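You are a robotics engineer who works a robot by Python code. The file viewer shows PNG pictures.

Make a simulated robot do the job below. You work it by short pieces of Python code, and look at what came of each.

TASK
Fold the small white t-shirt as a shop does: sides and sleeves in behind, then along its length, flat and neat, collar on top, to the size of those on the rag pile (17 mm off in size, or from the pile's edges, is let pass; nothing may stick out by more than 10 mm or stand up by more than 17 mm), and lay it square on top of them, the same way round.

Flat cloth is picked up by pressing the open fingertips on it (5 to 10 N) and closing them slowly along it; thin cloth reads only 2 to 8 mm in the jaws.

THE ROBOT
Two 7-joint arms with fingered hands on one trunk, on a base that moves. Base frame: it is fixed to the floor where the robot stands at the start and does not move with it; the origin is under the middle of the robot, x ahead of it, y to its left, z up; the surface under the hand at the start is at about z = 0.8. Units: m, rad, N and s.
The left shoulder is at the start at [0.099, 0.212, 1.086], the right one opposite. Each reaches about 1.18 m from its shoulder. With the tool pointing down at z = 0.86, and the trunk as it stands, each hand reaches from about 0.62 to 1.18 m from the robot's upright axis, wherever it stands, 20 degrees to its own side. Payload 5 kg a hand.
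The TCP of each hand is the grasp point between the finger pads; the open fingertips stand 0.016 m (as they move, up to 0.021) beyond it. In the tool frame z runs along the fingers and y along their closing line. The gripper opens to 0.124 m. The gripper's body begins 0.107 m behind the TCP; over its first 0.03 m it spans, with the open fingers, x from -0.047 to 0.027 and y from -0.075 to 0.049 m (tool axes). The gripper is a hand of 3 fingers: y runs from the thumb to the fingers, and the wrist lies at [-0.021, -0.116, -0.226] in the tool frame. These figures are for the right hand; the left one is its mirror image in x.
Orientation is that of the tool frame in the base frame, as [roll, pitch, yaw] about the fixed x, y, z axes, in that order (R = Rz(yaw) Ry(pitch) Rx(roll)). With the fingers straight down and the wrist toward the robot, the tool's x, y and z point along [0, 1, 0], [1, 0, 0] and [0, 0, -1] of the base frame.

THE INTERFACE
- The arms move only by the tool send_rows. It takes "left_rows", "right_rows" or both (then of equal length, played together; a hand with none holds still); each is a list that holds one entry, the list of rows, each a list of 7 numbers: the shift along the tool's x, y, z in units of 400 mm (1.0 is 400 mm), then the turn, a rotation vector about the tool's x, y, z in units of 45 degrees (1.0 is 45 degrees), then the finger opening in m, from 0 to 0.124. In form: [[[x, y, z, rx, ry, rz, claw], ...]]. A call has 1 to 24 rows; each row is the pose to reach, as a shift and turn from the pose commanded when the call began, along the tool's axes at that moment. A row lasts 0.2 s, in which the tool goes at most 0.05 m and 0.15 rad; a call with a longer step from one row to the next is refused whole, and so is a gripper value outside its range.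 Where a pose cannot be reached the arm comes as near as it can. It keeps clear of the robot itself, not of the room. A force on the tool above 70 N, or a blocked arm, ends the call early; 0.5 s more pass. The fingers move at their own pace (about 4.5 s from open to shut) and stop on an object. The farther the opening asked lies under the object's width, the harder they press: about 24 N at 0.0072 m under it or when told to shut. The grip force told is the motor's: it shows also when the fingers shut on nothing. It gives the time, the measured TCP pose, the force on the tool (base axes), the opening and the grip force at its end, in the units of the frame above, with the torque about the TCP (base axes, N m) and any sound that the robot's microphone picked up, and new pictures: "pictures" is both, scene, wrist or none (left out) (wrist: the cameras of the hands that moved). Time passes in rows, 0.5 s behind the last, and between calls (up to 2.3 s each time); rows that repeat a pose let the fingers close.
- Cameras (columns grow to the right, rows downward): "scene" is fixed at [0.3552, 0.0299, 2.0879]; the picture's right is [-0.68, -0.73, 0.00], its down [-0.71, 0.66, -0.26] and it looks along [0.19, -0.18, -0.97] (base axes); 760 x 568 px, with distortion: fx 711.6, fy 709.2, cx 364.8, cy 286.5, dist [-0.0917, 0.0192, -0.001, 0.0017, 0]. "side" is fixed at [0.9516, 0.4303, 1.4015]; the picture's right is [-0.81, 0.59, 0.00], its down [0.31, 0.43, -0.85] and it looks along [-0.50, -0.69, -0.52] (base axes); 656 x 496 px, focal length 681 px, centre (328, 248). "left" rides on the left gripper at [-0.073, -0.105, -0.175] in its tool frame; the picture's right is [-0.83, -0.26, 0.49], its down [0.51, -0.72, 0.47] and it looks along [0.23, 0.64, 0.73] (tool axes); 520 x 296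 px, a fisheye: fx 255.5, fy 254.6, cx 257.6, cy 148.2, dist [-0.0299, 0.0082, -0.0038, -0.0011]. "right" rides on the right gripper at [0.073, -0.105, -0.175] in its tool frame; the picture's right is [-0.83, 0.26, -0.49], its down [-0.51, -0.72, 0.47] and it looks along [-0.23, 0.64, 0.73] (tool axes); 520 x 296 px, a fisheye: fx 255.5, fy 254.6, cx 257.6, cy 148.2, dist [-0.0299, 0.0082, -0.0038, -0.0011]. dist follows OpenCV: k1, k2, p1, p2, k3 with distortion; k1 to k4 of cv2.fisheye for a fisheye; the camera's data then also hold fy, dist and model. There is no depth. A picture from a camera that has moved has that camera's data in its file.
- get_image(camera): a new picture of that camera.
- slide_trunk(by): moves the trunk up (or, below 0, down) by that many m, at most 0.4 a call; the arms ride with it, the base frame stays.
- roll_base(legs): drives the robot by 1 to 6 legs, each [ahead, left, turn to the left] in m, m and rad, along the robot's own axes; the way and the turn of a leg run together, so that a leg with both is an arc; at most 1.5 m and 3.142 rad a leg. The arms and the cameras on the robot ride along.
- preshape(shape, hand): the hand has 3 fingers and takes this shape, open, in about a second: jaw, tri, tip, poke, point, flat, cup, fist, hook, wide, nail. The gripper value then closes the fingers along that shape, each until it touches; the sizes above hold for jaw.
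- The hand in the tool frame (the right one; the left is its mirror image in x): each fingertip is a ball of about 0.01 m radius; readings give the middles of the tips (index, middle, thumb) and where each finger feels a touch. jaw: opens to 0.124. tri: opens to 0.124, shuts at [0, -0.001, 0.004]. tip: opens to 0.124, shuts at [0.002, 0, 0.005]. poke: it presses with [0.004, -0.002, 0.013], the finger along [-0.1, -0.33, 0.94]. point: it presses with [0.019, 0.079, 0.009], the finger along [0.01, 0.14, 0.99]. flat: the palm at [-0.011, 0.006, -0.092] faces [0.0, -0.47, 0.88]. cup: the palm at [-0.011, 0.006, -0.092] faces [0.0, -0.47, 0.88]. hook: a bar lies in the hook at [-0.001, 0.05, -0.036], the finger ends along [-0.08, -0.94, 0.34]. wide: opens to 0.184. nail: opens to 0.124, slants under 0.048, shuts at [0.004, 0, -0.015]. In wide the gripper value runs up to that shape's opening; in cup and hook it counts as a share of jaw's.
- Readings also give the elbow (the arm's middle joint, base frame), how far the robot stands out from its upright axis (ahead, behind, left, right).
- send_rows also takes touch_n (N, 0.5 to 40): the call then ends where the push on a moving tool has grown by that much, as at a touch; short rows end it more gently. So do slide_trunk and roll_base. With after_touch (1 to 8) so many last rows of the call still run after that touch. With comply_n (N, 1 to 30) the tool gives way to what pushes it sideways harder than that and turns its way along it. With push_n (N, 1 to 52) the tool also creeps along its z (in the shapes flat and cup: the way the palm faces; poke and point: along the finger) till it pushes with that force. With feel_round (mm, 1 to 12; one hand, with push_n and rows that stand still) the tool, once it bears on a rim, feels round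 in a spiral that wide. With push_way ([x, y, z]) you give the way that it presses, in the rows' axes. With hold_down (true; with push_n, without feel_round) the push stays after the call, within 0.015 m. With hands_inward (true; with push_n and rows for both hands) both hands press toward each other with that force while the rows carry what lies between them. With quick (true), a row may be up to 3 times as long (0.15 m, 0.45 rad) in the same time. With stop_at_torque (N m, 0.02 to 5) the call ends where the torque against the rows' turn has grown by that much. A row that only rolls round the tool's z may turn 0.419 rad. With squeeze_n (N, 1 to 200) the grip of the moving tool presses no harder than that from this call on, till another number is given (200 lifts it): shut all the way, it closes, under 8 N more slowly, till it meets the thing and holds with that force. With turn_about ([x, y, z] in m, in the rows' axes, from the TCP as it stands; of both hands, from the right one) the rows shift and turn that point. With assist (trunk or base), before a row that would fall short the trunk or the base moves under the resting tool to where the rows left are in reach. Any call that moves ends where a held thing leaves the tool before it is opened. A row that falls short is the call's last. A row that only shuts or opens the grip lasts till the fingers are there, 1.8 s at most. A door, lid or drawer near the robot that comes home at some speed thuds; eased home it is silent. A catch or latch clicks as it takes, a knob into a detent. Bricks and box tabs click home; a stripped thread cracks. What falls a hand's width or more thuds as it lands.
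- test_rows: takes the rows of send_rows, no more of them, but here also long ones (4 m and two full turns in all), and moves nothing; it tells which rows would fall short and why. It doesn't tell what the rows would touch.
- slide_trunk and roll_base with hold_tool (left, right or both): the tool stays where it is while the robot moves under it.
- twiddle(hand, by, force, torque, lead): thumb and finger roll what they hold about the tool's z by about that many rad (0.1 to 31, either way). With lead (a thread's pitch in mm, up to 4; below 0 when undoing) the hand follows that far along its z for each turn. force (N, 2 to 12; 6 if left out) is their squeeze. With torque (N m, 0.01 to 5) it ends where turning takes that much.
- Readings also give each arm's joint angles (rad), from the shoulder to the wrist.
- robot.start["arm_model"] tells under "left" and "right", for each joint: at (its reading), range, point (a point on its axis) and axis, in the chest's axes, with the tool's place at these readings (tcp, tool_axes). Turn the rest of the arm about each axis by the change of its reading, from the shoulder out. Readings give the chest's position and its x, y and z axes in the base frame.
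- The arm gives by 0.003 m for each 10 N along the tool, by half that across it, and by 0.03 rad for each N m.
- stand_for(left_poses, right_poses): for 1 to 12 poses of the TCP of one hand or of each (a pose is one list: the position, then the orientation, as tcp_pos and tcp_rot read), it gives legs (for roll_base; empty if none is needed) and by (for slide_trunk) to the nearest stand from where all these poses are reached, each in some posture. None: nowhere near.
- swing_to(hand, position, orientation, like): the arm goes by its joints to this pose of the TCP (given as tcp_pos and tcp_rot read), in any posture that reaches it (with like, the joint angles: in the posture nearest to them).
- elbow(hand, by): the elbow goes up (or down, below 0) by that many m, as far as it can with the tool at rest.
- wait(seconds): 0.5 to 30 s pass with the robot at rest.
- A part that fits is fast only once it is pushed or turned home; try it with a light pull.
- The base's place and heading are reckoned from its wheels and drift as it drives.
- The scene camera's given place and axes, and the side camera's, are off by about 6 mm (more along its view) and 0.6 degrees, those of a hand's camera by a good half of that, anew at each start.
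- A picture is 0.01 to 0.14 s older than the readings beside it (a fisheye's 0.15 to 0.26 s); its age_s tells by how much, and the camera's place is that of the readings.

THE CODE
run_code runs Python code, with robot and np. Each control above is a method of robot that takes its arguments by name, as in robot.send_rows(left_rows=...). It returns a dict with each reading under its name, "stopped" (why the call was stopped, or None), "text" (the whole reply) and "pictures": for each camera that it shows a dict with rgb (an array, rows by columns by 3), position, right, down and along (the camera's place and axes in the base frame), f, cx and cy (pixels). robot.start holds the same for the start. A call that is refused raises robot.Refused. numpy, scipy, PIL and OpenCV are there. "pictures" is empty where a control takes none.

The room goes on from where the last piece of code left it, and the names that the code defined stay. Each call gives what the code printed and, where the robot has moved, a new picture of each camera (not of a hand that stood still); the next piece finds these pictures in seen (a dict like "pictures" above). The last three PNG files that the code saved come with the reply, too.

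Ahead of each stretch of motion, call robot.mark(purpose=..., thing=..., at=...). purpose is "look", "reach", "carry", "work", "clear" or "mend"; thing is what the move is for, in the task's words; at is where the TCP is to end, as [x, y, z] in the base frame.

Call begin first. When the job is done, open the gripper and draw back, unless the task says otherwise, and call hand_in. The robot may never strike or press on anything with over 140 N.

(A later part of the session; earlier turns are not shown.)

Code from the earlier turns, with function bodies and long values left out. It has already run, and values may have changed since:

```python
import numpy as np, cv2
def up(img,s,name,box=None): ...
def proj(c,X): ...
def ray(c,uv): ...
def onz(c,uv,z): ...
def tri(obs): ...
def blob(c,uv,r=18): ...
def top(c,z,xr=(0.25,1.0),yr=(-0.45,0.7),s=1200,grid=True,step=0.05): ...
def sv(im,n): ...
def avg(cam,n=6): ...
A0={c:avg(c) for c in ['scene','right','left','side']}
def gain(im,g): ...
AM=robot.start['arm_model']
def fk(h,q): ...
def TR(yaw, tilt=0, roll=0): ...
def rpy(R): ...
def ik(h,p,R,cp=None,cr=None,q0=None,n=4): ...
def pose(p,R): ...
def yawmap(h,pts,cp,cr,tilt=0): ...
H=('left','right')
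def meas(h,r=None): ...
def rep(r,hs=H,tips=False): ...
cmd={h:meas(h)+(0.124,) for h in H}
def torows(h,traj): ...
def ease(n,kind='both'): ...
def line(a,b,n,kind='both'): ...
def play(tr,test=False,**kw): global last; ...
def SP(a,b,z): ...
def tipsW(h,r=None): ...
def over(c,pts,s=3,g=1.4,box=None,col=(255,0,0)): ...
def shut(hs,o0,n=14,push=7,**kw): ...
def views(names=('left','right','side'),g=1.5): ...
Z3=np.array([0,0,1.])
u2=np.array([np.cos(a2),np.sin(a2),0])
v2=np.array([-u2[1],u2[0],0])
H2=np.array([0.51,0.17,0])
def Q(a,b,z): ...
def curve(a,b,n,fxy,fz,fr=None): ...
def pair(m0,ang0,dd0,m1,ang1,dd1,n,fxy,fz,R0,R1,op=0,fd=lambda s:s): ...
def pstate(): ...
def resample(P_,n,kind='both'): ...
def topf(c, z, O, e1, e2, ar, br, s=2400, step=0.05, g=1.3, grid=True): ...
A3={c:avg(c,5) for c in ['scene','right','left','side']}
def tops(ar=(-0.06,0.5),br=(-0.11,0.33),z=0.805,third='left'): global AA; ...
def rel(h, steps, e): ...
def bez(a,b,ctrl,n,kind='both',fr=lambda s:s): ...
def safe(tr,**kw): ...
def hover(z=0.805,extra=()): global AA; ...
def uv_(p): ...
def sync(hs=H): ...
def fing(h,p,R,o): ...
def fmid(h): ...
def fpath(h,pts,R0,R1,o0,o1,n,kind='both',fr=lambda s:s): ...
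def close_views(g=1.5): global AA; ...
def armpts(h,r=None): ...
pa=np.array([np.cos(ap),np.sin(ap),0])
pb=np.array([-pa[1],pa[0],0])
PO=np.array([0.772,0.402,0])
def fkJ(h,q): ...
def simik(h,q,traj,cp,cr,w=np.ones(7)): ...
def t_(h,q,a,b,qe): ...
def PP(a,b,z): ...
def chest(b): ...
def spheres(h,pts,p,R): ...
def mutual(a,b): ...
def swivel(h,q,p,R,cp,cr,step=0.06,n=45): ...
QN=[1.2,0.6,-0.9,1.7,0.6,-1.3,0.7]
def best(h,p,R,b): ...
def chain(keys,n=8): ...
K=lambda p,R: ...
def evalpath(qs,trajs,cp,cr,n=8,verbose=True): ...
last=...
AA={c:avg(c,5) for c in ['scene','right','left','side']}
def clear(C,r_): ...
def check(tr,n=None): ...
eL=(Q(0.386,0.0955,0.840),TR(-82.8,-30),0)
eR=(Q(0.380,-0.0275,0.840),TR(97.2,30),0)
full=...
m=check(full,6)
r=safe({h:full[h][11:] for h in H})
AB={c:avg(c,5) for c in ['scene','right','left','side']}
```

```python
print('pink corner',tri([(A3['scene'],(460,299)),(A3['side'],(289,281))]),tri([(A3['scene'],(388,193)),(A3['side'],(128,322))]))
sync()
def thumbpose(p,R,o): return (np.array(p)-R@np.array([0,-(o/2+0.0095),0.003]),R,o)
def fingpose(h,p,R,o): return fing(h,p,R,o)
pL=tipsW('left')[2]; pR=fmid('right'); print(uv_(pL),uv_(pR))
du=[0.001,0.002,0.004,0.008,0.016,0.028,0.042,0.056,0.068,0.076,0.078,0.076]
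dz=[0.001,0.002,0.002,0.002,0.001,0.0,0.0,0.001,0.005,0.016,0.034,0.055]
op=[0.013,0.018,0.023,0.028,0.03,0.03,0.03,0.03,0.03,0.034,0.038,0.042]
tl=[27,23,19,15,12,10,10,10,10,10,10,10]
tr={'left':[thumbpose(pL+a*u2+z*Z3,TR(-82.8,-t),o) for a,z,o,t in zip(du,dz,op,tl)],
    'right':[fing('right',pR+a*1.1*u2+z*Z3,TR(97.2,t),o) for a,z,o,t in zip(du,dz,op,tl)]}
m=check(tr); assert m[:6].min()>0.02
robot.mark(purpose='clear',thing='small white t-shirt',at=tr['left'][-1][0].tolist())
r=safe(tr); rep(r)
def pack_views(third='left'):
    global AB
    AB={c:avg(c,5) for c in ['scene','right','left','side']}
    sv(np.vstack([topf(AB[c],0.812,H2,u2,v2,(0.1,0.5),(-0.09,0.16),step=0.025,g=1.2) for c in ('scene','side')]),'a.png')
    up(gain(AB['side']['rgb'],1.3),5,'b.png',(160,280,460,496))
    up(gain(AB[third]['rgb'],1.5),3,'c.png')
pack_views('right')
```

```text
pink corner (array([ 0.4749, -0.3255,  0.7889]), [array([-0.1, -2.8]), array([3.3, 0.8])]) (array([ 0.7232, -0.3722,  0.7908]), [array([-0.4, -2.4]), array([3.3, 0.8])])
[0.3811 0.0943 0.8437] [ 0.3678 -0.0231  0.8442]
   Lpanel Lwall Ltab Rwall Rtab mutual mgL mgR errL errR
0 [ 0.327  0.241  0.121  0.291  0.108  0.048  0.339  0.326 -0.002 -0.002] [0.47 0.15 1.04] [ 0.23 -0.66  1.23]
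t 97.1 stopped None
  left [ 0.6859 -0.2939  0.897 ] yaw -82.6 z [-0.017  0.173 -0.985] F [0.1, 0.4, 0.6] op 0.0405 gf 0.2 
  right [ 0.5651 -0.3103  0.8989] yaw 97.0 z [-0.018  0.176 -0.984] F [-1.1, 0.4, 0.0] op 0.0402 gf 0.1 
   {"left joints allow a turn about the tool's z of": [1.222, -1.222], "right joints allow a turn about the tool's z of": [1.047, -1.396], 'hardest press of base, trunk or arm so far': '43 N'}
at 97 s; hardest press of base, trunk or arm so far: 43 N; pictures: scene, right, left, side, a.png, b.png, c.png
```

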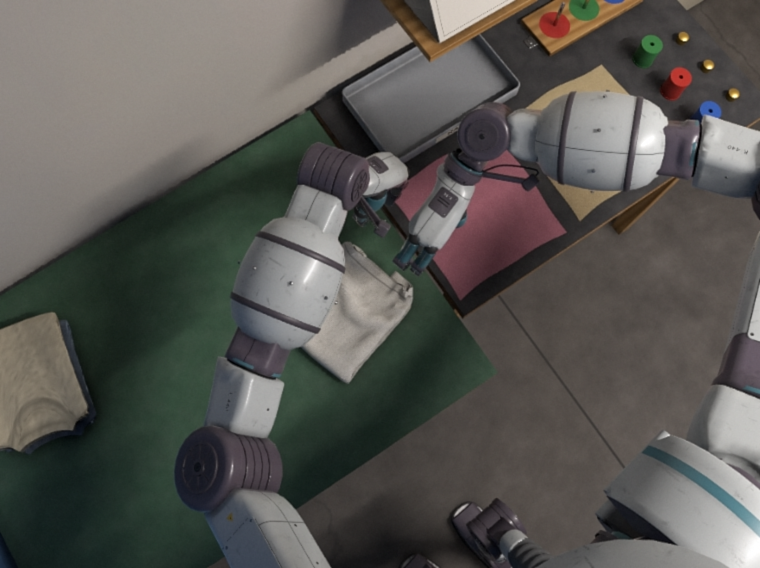

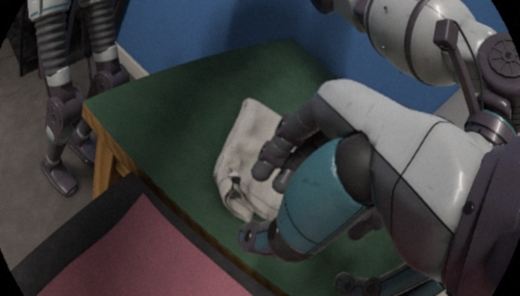

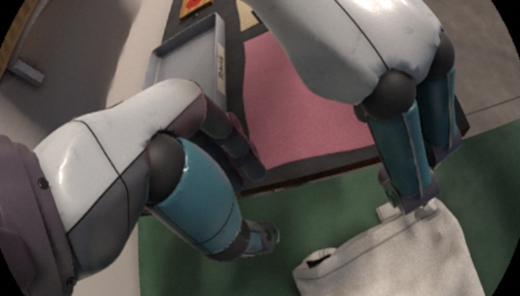

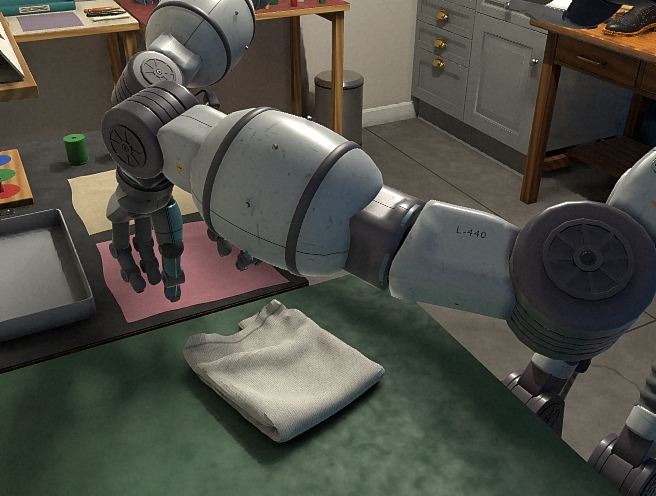

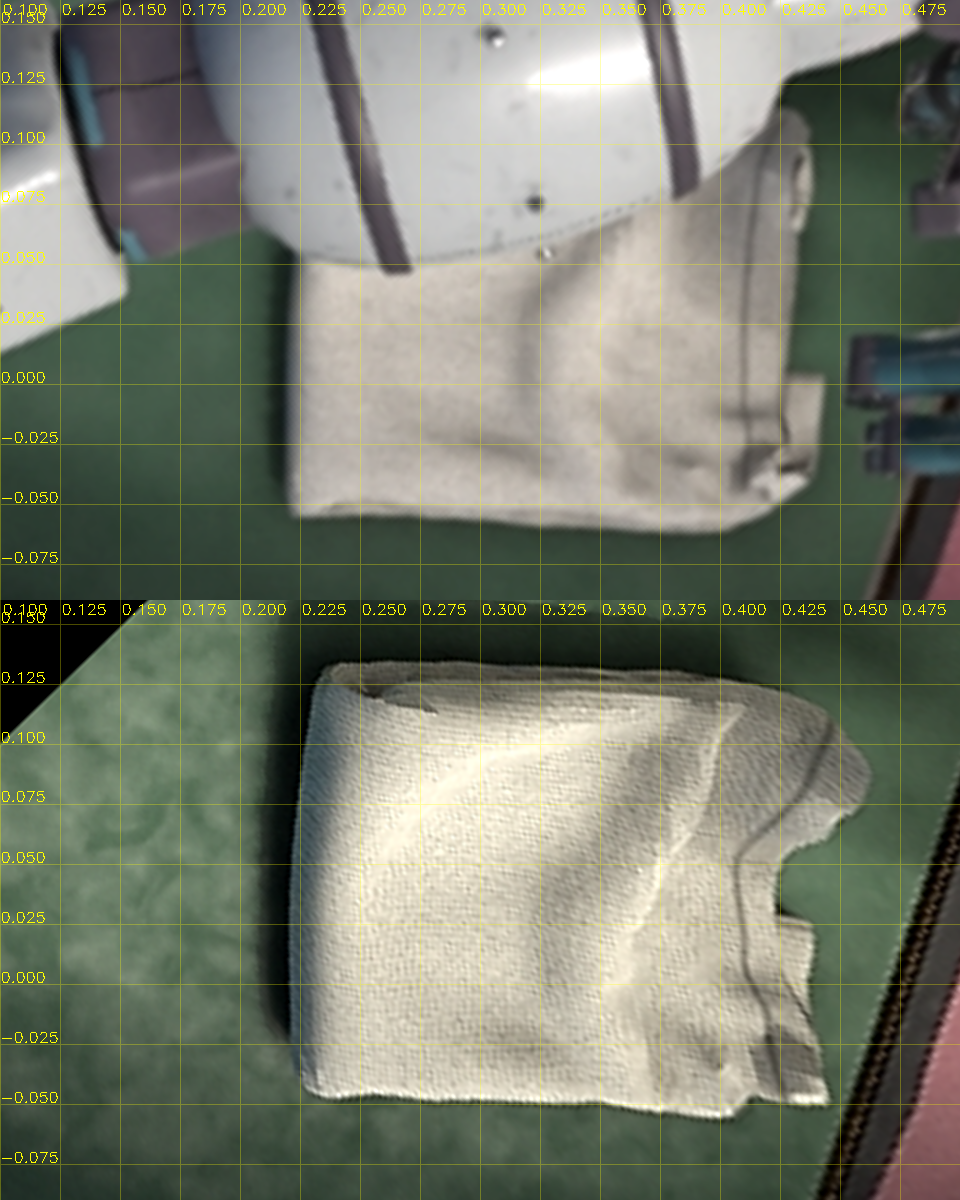

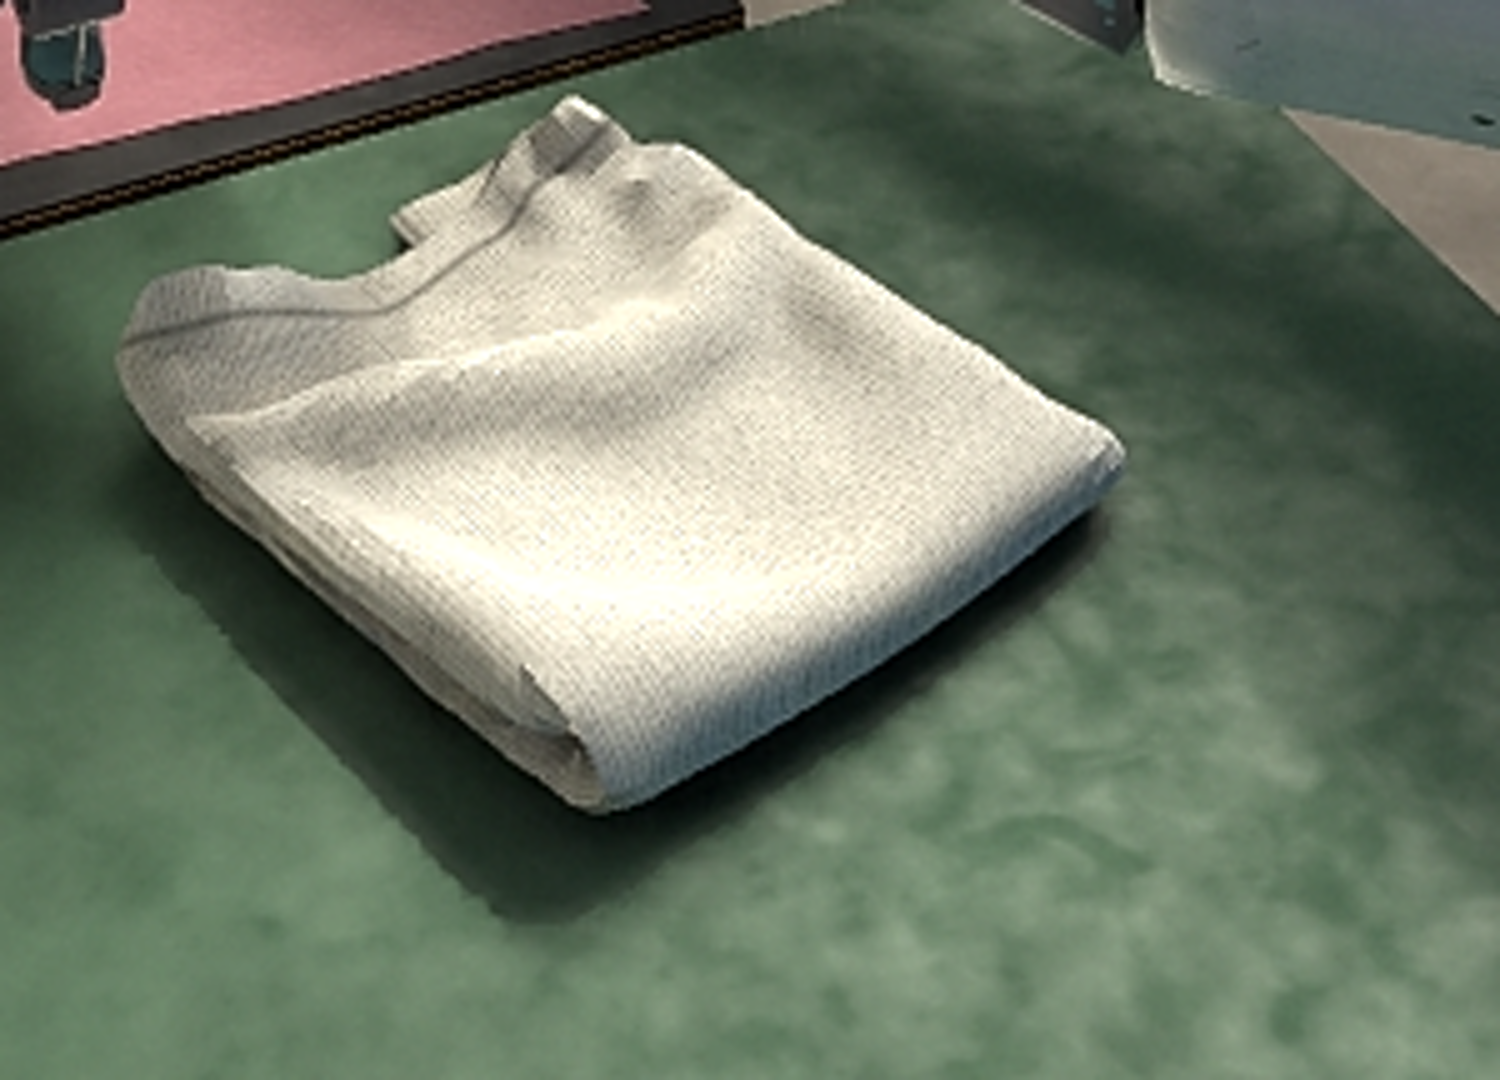

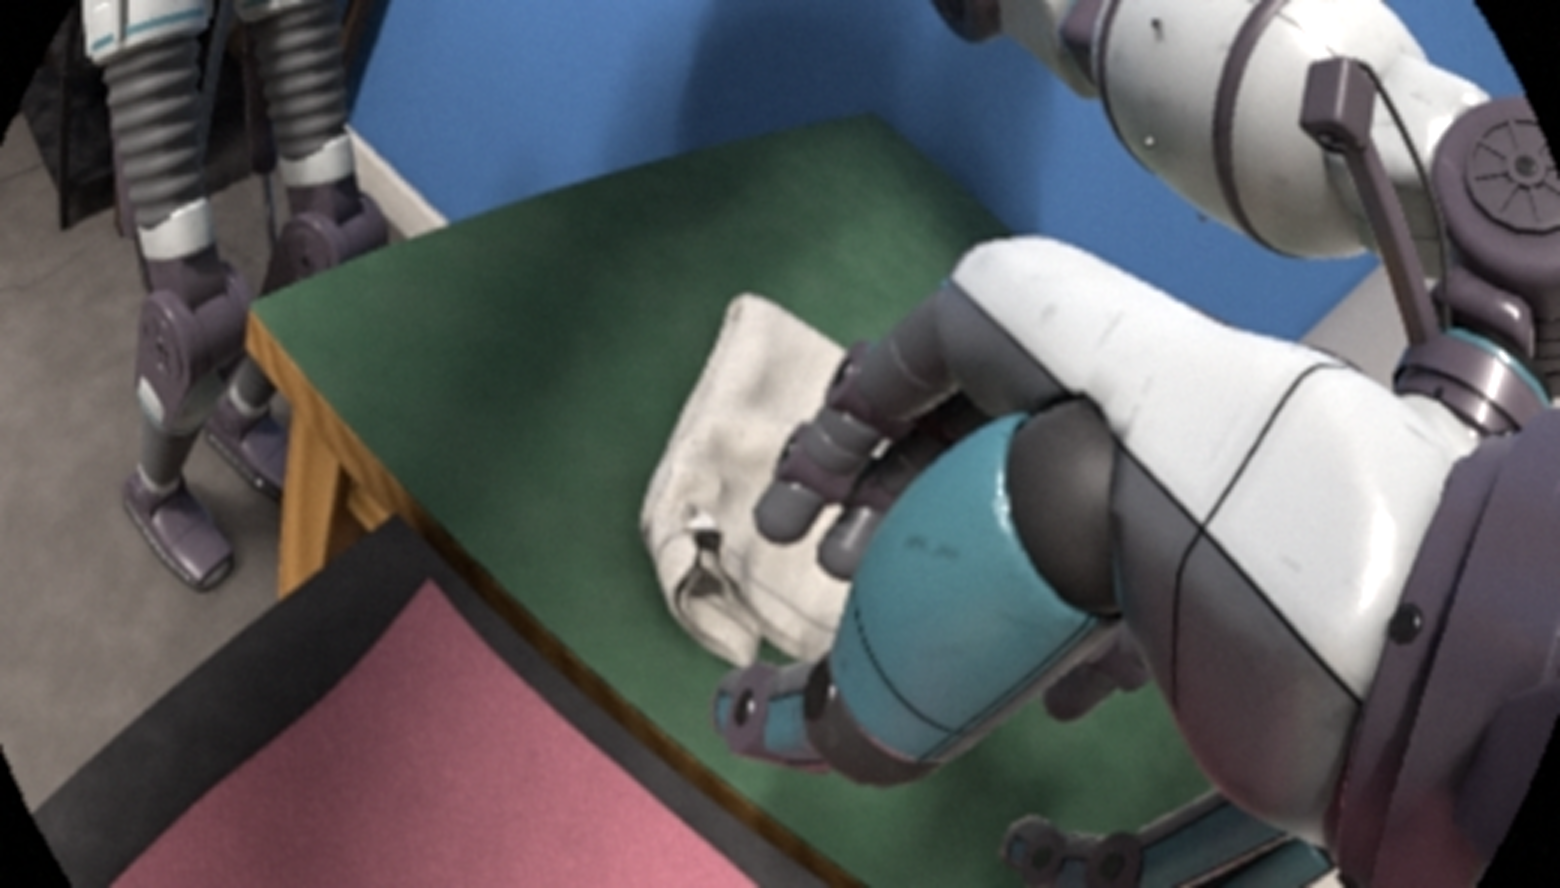

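```python
pack_views('left')
print(cmd)
print(K if len(str(K))<3000 else type(K))
```

```text
{'left': (array([ 0.6861, -0.2941,  0.8963]), array([[ 0.9921,  0.1234, -0.0218],
       [ 0.1253, -0.977 ,  0.1723],
       [ 0.    , -0.1736, -0.9848]]), 0.042), 'right': (array([ 0.5661, -0.3102,  0.8987]), array([[-0.9921, -0.1234, -0.0218],
       [-0.1253,  0.977 ,  0.1723],
       [ 0.    ,  0.1736, -0.9848]]), 0.042)}
<function <lambda> at 0x7f503c43e520>
at 97 s; hardest press of base, trunk or arm so far: 43 N; pictures: a.png, b.png, c.png
```

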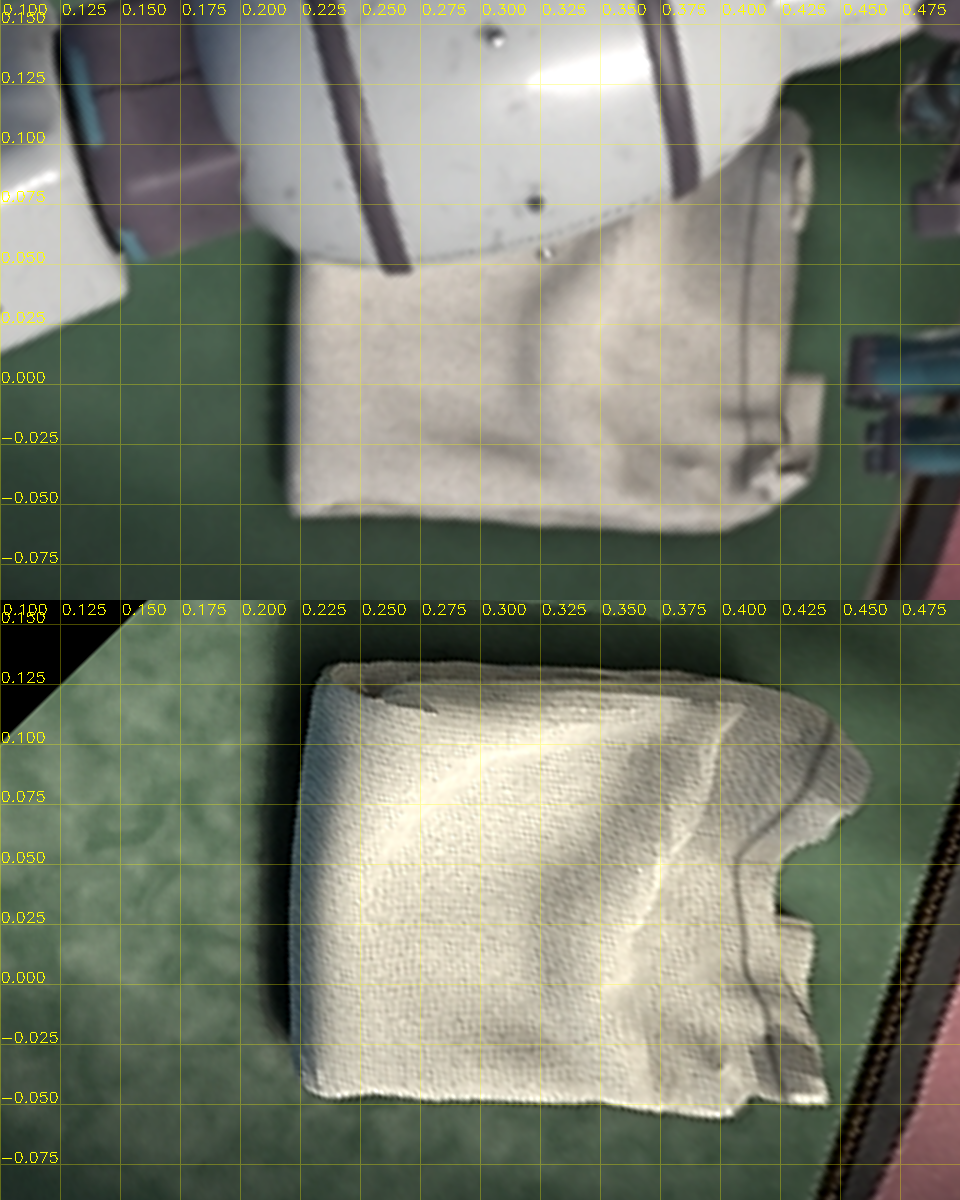

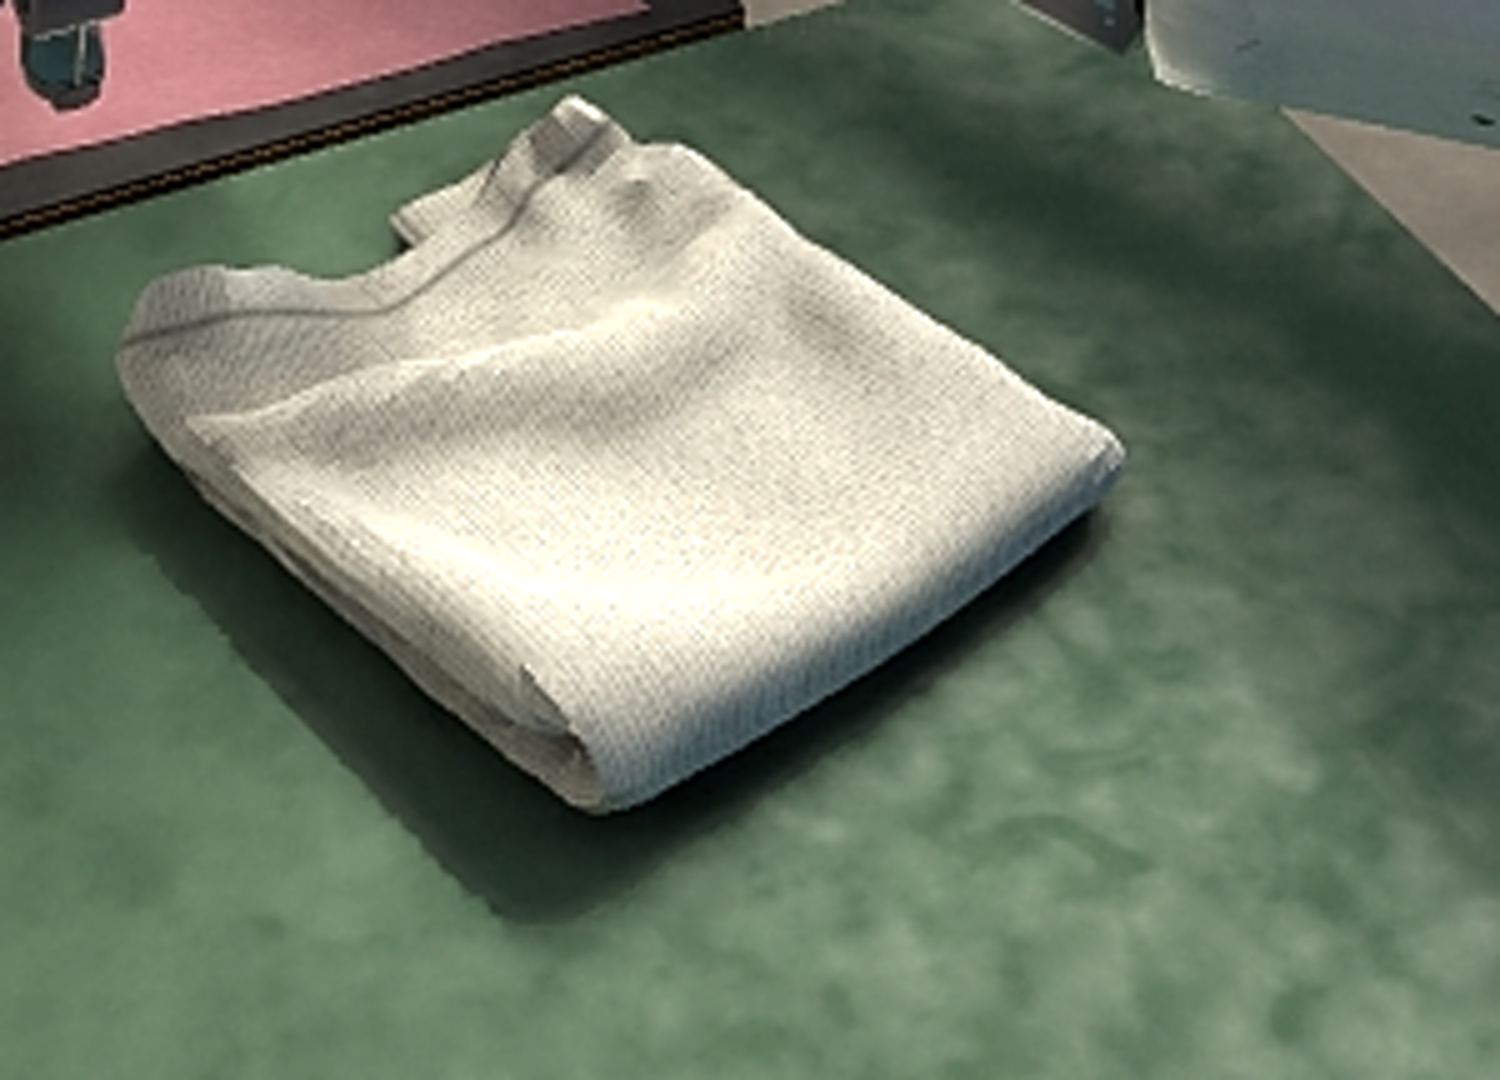

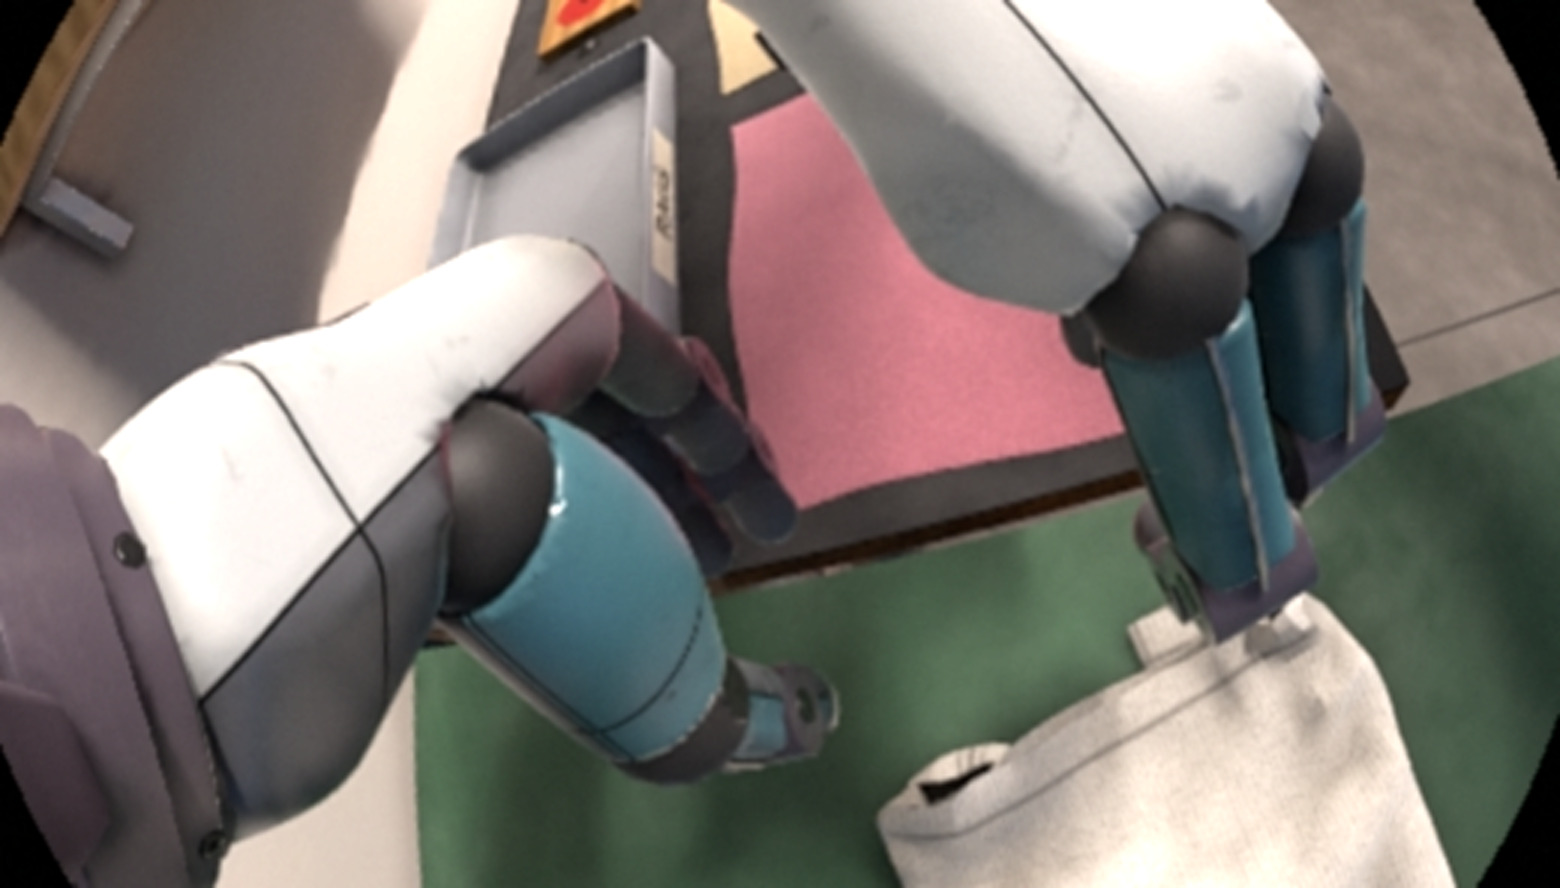

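```python
up(gain(AB['scene']['rgb'],1.3),2,'a.png')
up(gain(AB['side']['rgb'],1.1),2,'b.png')
sv(topf(AB['scene'],0.857,PO,-pb,pa,(-0.13,0.13),(-0.04,0.28)),'c.png')
print(A0.keys())
print(AM['right']['range'],AM['left']['range'])
```

```text
dict_keys(['scene', 'right', 'left', 'side'])
[[-1.15192, 2.96706], [-0.40143, 2.56563], [-2.56563, 2.56563], [0.03491, 2.51327], [-2.86234, 2.86234], [-2.00713, 2.00713], [-3.00197, 3.00197]] [[-1.15192, 2.96706], [-0.40143, 2.56563], [-2.56563, 2.56563], [0.03491, 2.51327], [-2.86234, 2.86234], [-2.00713, 2.00713], [-3.00197, 3.00197]]
at 97 s; hardest press of base, trunk or arm so far: 43 N; pictures: a.png, b.png, c.png
```

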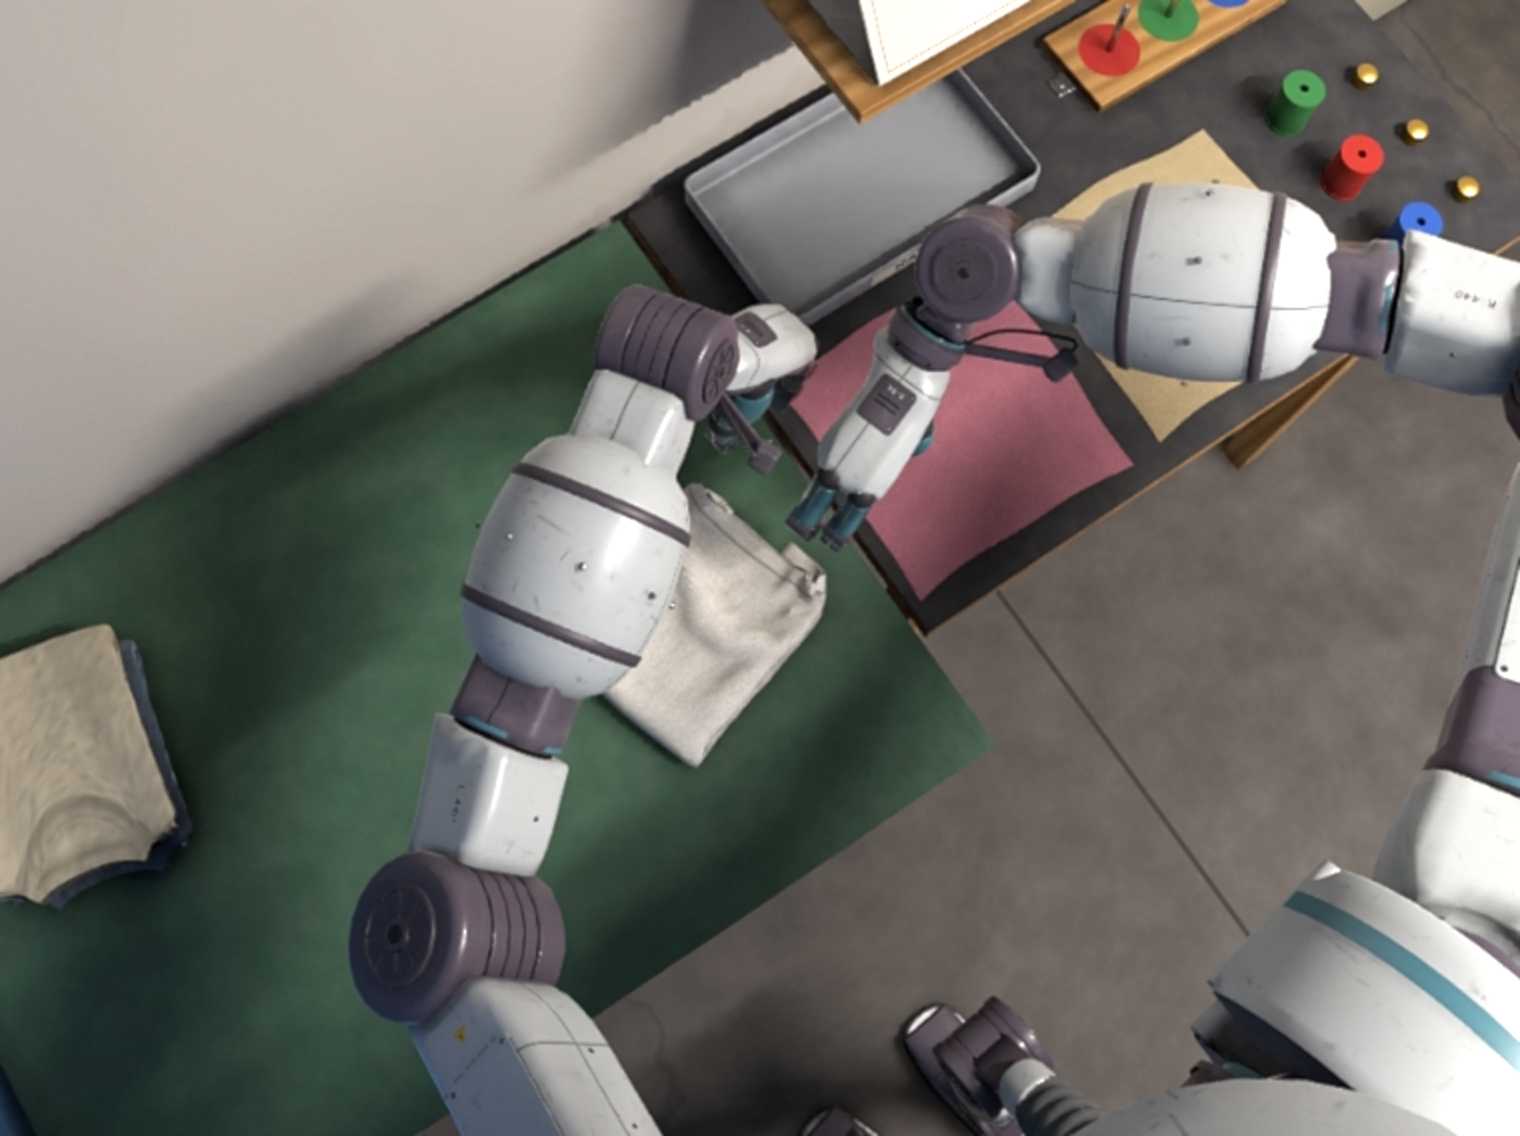

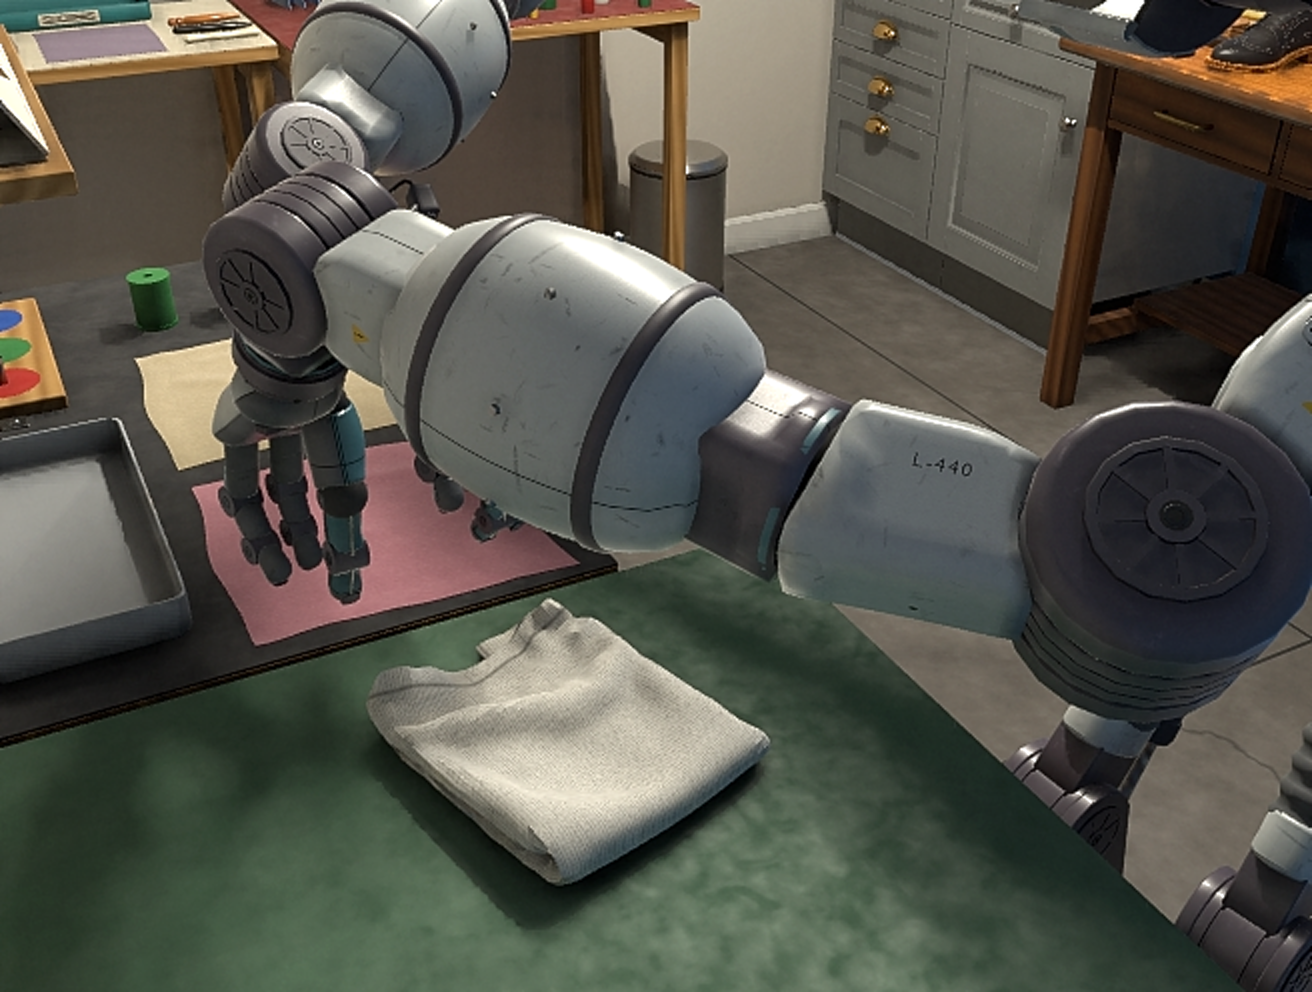

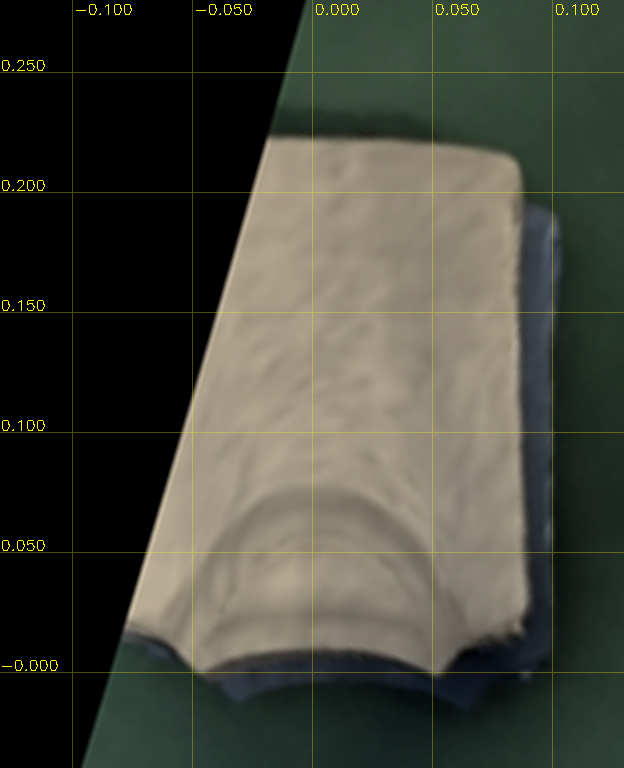

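```python
cp=np.array(last['chest position']); cr=np.array(last['chest axes']).T
def sw(h,p,R,q0=None):
    o=simik(h,QN if q0 is None else q0,[(p,R,0)]*5,cp,cr)[-1]
    return swivel(h,o[0],p,R,cp,cr,0.12,16)
for hd in (-50,-55,-60,-65,-70,-80):
  for tl,rl in ((4,0),(4,5),(4,-5),(12,0)):
    p=Q(0.235,-0.025,0.825);R=TR(hd,tl,rl)
    L=sw('right',p,R)
    if not L: print(hd,tl,rl,'none'); continue
    q,pts,mg=max(L,key=lambda x:x[2])
    ok=[x[1][3][2] for x in L if x[2]>0.05]
    print(hd,tl,rl,'mg %.2f'%mg,q.round(2),pts[3].round(2),'elbow z range',np.round([min(ok),max(ok)],2) if ok else None, 'toolz',uv_(H2+R[:,2]).round(2))
for hd in (-85,-90,-95,-100):
    p=Q(0.235,0.1,0.825);R=TR(hd,4,0)
    L=sw('left',p,R)
    for q,pts,mg in L[::3]: print('L',hd,'mg %.2f'%mg,q.round(2),pts[3].round(2),np.round(clear(*spheres('left',pts,p,R)),3))
```

```text
-50 4 0 mg 0.21 [ 1.95  0.37 -2.15  2.16  0.94 -1.78  2.8 ] [ 0.52 -0.36  1.25] elbow z range [1.18 1.35] toolz [ 0.06  0.03 -1.  ]
-50 4 5 mg 0.22 [ 0.34 -0.12 -0.48  2.2  -0.83 -1.79  0.99] [ 0.06 -0.14  0.81] elbow z range [0.81 0.83] toolz [ 0.02  0.11 -0.99]
-50 4 -5 mg 0.23 [ 2.    0.32 -2.2   2.12  1.06 -1.73  2.77] [ 0.52 -0.33  1.28] elbow z range [1.18 1.39] toolz [ 0.1  -0.04 -0.99]
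-50 12 0 mg 0.24 [ 0.33 -0.13 -0.54  2.14 -1.02 -1.77  0.98] [ 0.06 -0.13  0.81] elbow z range [0.81 0.84] toolz [ 0.18  0.1  -0.98]
-55 4 0 mg 0.16 [ 1.92  0.37 -2.12  2.14  0.99 -1.81  2.85] [ 0.51 -0.36  1.24] elbow z range [1.19 1.29] toolz [ 0.06  0.03 -1.  ]
-55 4 5 mg 0.20 [ 0.32 -0.2  -0.45  2.18 -0.92 -1.77  1.  ] [ 0.05 -0.1   0.82] elbow z range [0.81 0.84] toolz [ 0.03  0.11 -0.99]
-55 4 -5 mg 0.19 [ 1.98  0.32 -2.16  2.09  1.1  -1.77  2.81] [ 0.52 -0.33  1.27] elbow z range [1.19 1.38] toolz [ 0.1  -0.05 -0.99]
-55 12 0 mg 0.19 [ 0.35 -0.16 -0.54  2.11 -1.07 -1.82  1.03] [ 0.07 -0.12  0.81] elbow z range [0.81 0.84] toolz [ 0.19  0.09 -0.98]
-60 4 0 mg 0.11 [ 1.84  0.4  -2.03  2.11  0.99 -1.9   2.86] [ 0.51 -0.37  1.21] elbow z range [1.19 1.26] toolz [ 0.07  0.02 -1.  ]
-60 4 5 mg 0.18 [ 0.34 -0.21 -0.46  2.15 -0.97 -1.82  1.07] [ 0.06 -0.1   0.82] elbow z range [0.81 0.84] toolz [ 0.04  0.11 -0.99]
-60 4 -5 mg 0.15 [ 1.95  0.33 -2.12  2.07  1.14 -1.81  2.85] [ 0.52 -0.34  1.25] elbow z range [1.2  1.35] toolz [ 0.1  -0.06 -0.99]
-60 12 0 mg 0.17 [ 0.34 -0.23 -0.5   2.08 -1.15 -1.81  1.05] [ 0.06 -0.08  0.82] elbow z range [0.81 0.83] toolz [ 0.2   0.07 -0.98]
-65 4 0 mg 0.06 [ 1.81  0.4  -1.98  2.09  1.03 -1.95  2.91] [ 0.5  -0.37  1.2 ] elbow z range [1.2  1.22] toolz [ 0.07  0.02 -1.  ]
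-65 4 5 mg 0.04 [ 1.8   0.42 -1.99  2.13  0.95 -1.94  2.97] [ 0.5  -0.38  1.19] elbow z range None toolz [ 0.04  0.1  -0.99]
-65 4 -5 mg 0.11 [ 1.9   0.35 -2.07  2.04  1.17 -1.86  2.89] [ 0.52 -0.34  1.23] elbow z range [1.21 1.28] toolz [ 0.09 -0.07 -0.99]
-65 12 0 mg 0.14 [ 0.36 -0.24 -0.5   2.05 -1.18 -1.87  1.1 ] [ 0.07 -0.08  0.82] elbow z range [0.82 0.83] toolz [ 0.2   0.05 -0.98]
-70 4 0 mg 0.02 [ 1.82  0.39 -1.98  2.06  1.1  -1.94  2.98] [ 0.51 -0.36  1.2 ] elbow z range None toolz [ 0.07  0.01 -1.  ]
-70 4 5 mg -0.00 [ 1.73  0.43 -1.92  2.1   0.96 -2.01  3.  ] [ 0.49 -0.38  1.17] elbow z range None toolz [ 0.05  0.1  -0.99]
-70 4 -5 mg 0.07 [ 1.84  0.37 -1.98  2.01  1.18 -1.93  2.93] [ 0.51 -0.35  1.21] elbow z range [1.21 1.23] toolz [ 0.08 -0.07 -0.99]
-70 12 0 mg -0.05 [ 1.81  0.31 -2.02  2.02  1.1  -2.05  3.03] [ 0.52 -0.33  1.19] elbow z range None toolz [ 0.2   0.04 -0.98]
-80 4 0 mg -0.06 [ 1.71  0.41 -1.85  2.    1.13 -2.05  3.07] [ 0.49 -0.37  1.16] elbow z range None toolz [ 0.07  0.   -1.  ]
-80 4 5 mg -0.10 [ 1.67  0.42 -1.82  2.04  1.03 -2.09  3.11] [ 0.49 -0.37  1.14] elbow z range None toolz [ 0.07  0.09 -0.99]
-80 4 -5 mg -0.03 [ 1.77  0.38 -1.89  1.96  1.24 -2.01  3.03] [ 0.5  -0.36  1.18] elbow z range None toolz [ 0.07 -0.09 -0.99]
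-80 12 0 mg -0.13 [ 1.77  0.31 -1.96  1.95  1.21 -2.09  3.14] [ 0.51 -0.32  1.18] elbow z range None toolz [ 0.21  0.   -0.98]
L -85 mg 0.37 [ 2.04  0.5  -2.19  1.71  2.13 -0.33 -0.78] [0.49 0.42 1.29] [0.115 0.329 0.117]
L -85 mg 0.54 [ 1.92  0.56 -2.03  1.71  1.9  -0.45 -0.64] [0.48 0.44 1.25] [0.095 0.329 0.117]
L -85 mg 0.75 [ 1.77  0.61 -1.82  1.71  1.73 -0.59 -0.57] [0.46 0.46 1.19] [0.08  0.329 0.117]
L -85 mg 0.80 [ 1.6   0.62 -1.58  1.71  1.59 -0.74 -0.55] [0.44 0.46 1.13] [0.077 0.329 0.117]
L -85 mg 0.80 [ 1.42  0.61 -1.34  1.71  1.47 -0.9  -0.56] [0.41 0.46 1.07] [0.087 0.329 0.117]
L -85 mg 0.80 [ 1.25  0.56 -1.1   1.71  1.35 -1.06 -0.59] [0.39 0.44 1.01] [0.11  0.329 0.117]
L -85 mg 0.80 [ 1.14  0.5  -0.94  1.71  1.28 -1.17 -0.62] [0.37 0.42 0.98] [0.135 0.329 0.104]
L -85 mg 0.67 [ 1.    0.39 -0.73  1.71  1.15 -1.34 -0.69] [0.34 0.37 0.93] [0.184 0.329 0.067]
L -85 mg 0.50 [ 0.89  0.24 -0.52  1.71  1.01 -1.51 -0.78] [0.31 0.31 0.89] [0.249 0.329 0.038]
L -85 mg 0.34 [ 0.82  0.08 -0.34  1.71  0.85 -1.67 -0.89] [0.28 0.24 0.86] [0.324 0.329 0.024]
L -85 mg 0.21 [ 0.77 -0.09 -0.17  1.71  0.68 -1.8  -1.03] [0.26 0.16 0.85] [0.402 0.329 0.023]
L -90 mg 0.39 [ 2.02  0.5  -2.17  1.68  2.26 -0.4  -0.97] [0.49 0.41 1.28] [0.117 0.317 0.117]
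L -90 mg 0.56 [ 1.91  0.55 -2.01  1.68  2.02 -0.5  -0.82] [0.48 0.43 1.24] [0.098 0.317 0.117]
L -90 mg 0.76 [ 1.76  0.59 -1.8   1.68  1.83 -0.63 -0.73] [0.46 0.45 1.19] [0.085 0.317 0.117]
L -90 mg 0.84 [ 1.6   0.61 -1.57  1.68  1.68 -0.78 -0.69] [0.44 0.46 1.13] [0.083 0.317 0.117]
L -90 mg 0.84 [ 1.42  0.59 -1.33  1.68  1.54 -0.94 -0.68] [0.42 0.45 1.07] [0.092 0.317 0.117]
L -90 mg 0.84 [ 1.26  0.54 -1.1   1.68  1.42 -1.1  -0.7 ] [0.39 0.43 1.02] [0.116 0.317 0.117]
L -90 mg 0.80 [ 1.15  0.49 -0.94  1.68  1.33 -1.21 -0.72] [0.37 0.41 0.98] [0.14  0.317 0.103]
L -90 mg 0.63 [ 1.02  0.37 -0.72  1.68  1.2  -1.38 -0.78] [0.34 0.36 0.93] [0.189 0.317 0.067]
L -90 mg 0.46 [ 0.91  0.23 -0.52  1.68  1.05 -1.55 -0.86] [0.32 0.3  0.89] [0.252 0.317 0.038]
L -90 mg 0.30 [ 0.84  0.07 -0.34  1.68  0.89 -1.71 -0.97] [0.29 0.23 0.86] [0.326 0.317 0.023]
L -90 mg 0.17 [ 0.79 -0.1  -0.17  1.68  0.7  -1.84 -1.1 ] [0.27 0.16 0.86] [0.402 0.317 0.02 ]
L -95 mg 0.40 [ 2.02  0.48 -2.17  1.64  2.35 -0.47 -1.12] [0.5  0.41 1.28] [0.122 0.306 0.117]
L -95 mg 0.57 [ 1.9   0.54 -2.    1.64  2.12 -0.57 -0.98] [0.49 0.43 1.24] [0.103 0.306 0.117]
L -95 mg 0.77 [ 1.76  0.58 -1.8   1.64  1.92 -0.69 -0.87] [0.47 0.44 1.19] [0.091 0.306 0.117]
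L -95 mg 0.87 [ 1.6   0.59 -1.57  1.64  1.75 -0.83 -0.82] [0.45 0.45 1.13] [0.089 0.306 0.117]
L -95 mg 0.87 [ 1.43  0.58 -1.33  1.64  1.61 -0.98 -0.8 ] [0.42 0.44 1.07] [0.099 0.306 0.117]
L -95 mg 0.87 [ 1.27  0.52 -1.1   1.64  1.47 -1.14 -0.8 ] [0.4  0.42 1.02] [0.122 0.306 0.117]
L -95 mg 0.75 [ 1.17  0.47 -0.94  1.64  1.38 -1.25 -0.82] [0.38 0.4  0.98] [0.146 0.306 0.103]
L -95 mg 0.58 [ 1.03  0.36 -0.72  1.64  1.24 -1.42 -0.87] [0.35 0.36 0.93] [0.194 0.306 0.065]
L -95 mg 0.41 [ 0.93  0.22 -0.52  1.64  1.09 -1.59 -0.94] [0.32 0.3  0.89] [0.257 0.306 0.038]
L -95 mg 0.26 [ 0.86  0.06 -0.33  1.64  0.92 -1.75 -1.04] [0.3  0.23 0.87] [0.329 0.306 0.022]
L -95 mg 0.12 [ 0.82 -0.1  -0.16  1.64  0.73 -1.89 -1.17] [0.28 0.16 0.86] [0.403 0.306 0.019]
L -100 mg 0.40 [ 2.01  0.47 -2.16  1.61  2.43 -0.54 -1.26] [0.5  0.4  1.28] [0.129 0.294 0.117]
L -100 mg 0.57 [ 1.9   0.52 -1.99  1.61  2.19 -0.63 -1.11] [0.49 0.42 1.24] [0.11  0.294 0.117]
L -100 mg 0.78 [ 1.76  0.56 -1.79  1.61  1.99 -0.75 -1.  ] [0.47 0.44 1.19] [0.098 0.294 0.117]
L -100 mg 0.91 [ 1.6   0.58 -1.56  1.61  1.82 -0.88 -0.94] [0.45 0.44 1.13] [0.095 0.294 0.117]
L -100 mg 0.91 [ 1.44  0.56 -1.33  1.61  1.66 -1.03 -0.9 ] [0.43 0.44 1.08] [0.105 0.294 0.117]
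L -100 mg 0.82 [ 1.28  0.51 -1.09  1.61  1.52 -1.19 -0.9 ] [0.4  0.42 1.02] [0.129 0.294 0.117]
L -100 mg 0.71 [ 1.18  0.45 -0.94  1.61  1.43 -1.3  -0.91] [0.39 0.39 0.98] [0.152 0.294 0.103]
L -100 mg 0.54 [ 1.05  0.34 -0.72  1.61  1.28 -1.47 -0.95] [0.36 0.35 0.93] [0.2   0.294 0.064]
L -100 mg 0.37 [ 0.95  0.21 -0.52  1.61  1.12 -1.64 -1.02] [0.33 0.29 0.9 ] [0.262 0.294 0.04 ]
L -100 mg 0.21 [ 0.88  0.05 -0.33  1.61  0.94 -1.8  -1.11] [0.31 0.22 0.87] [0.332 0.294 0.023]
L -100 mg 0.08 [ 0.84 -0.11 -0.16  1.61  0.74 -1.93 -1.24] [0.29 0.15 0.87] [0.404 0.294 0.019]
at 97 s; hardest press of base, trunk or arm so far: 43 N; pictures: none, as the robot has not moved
```

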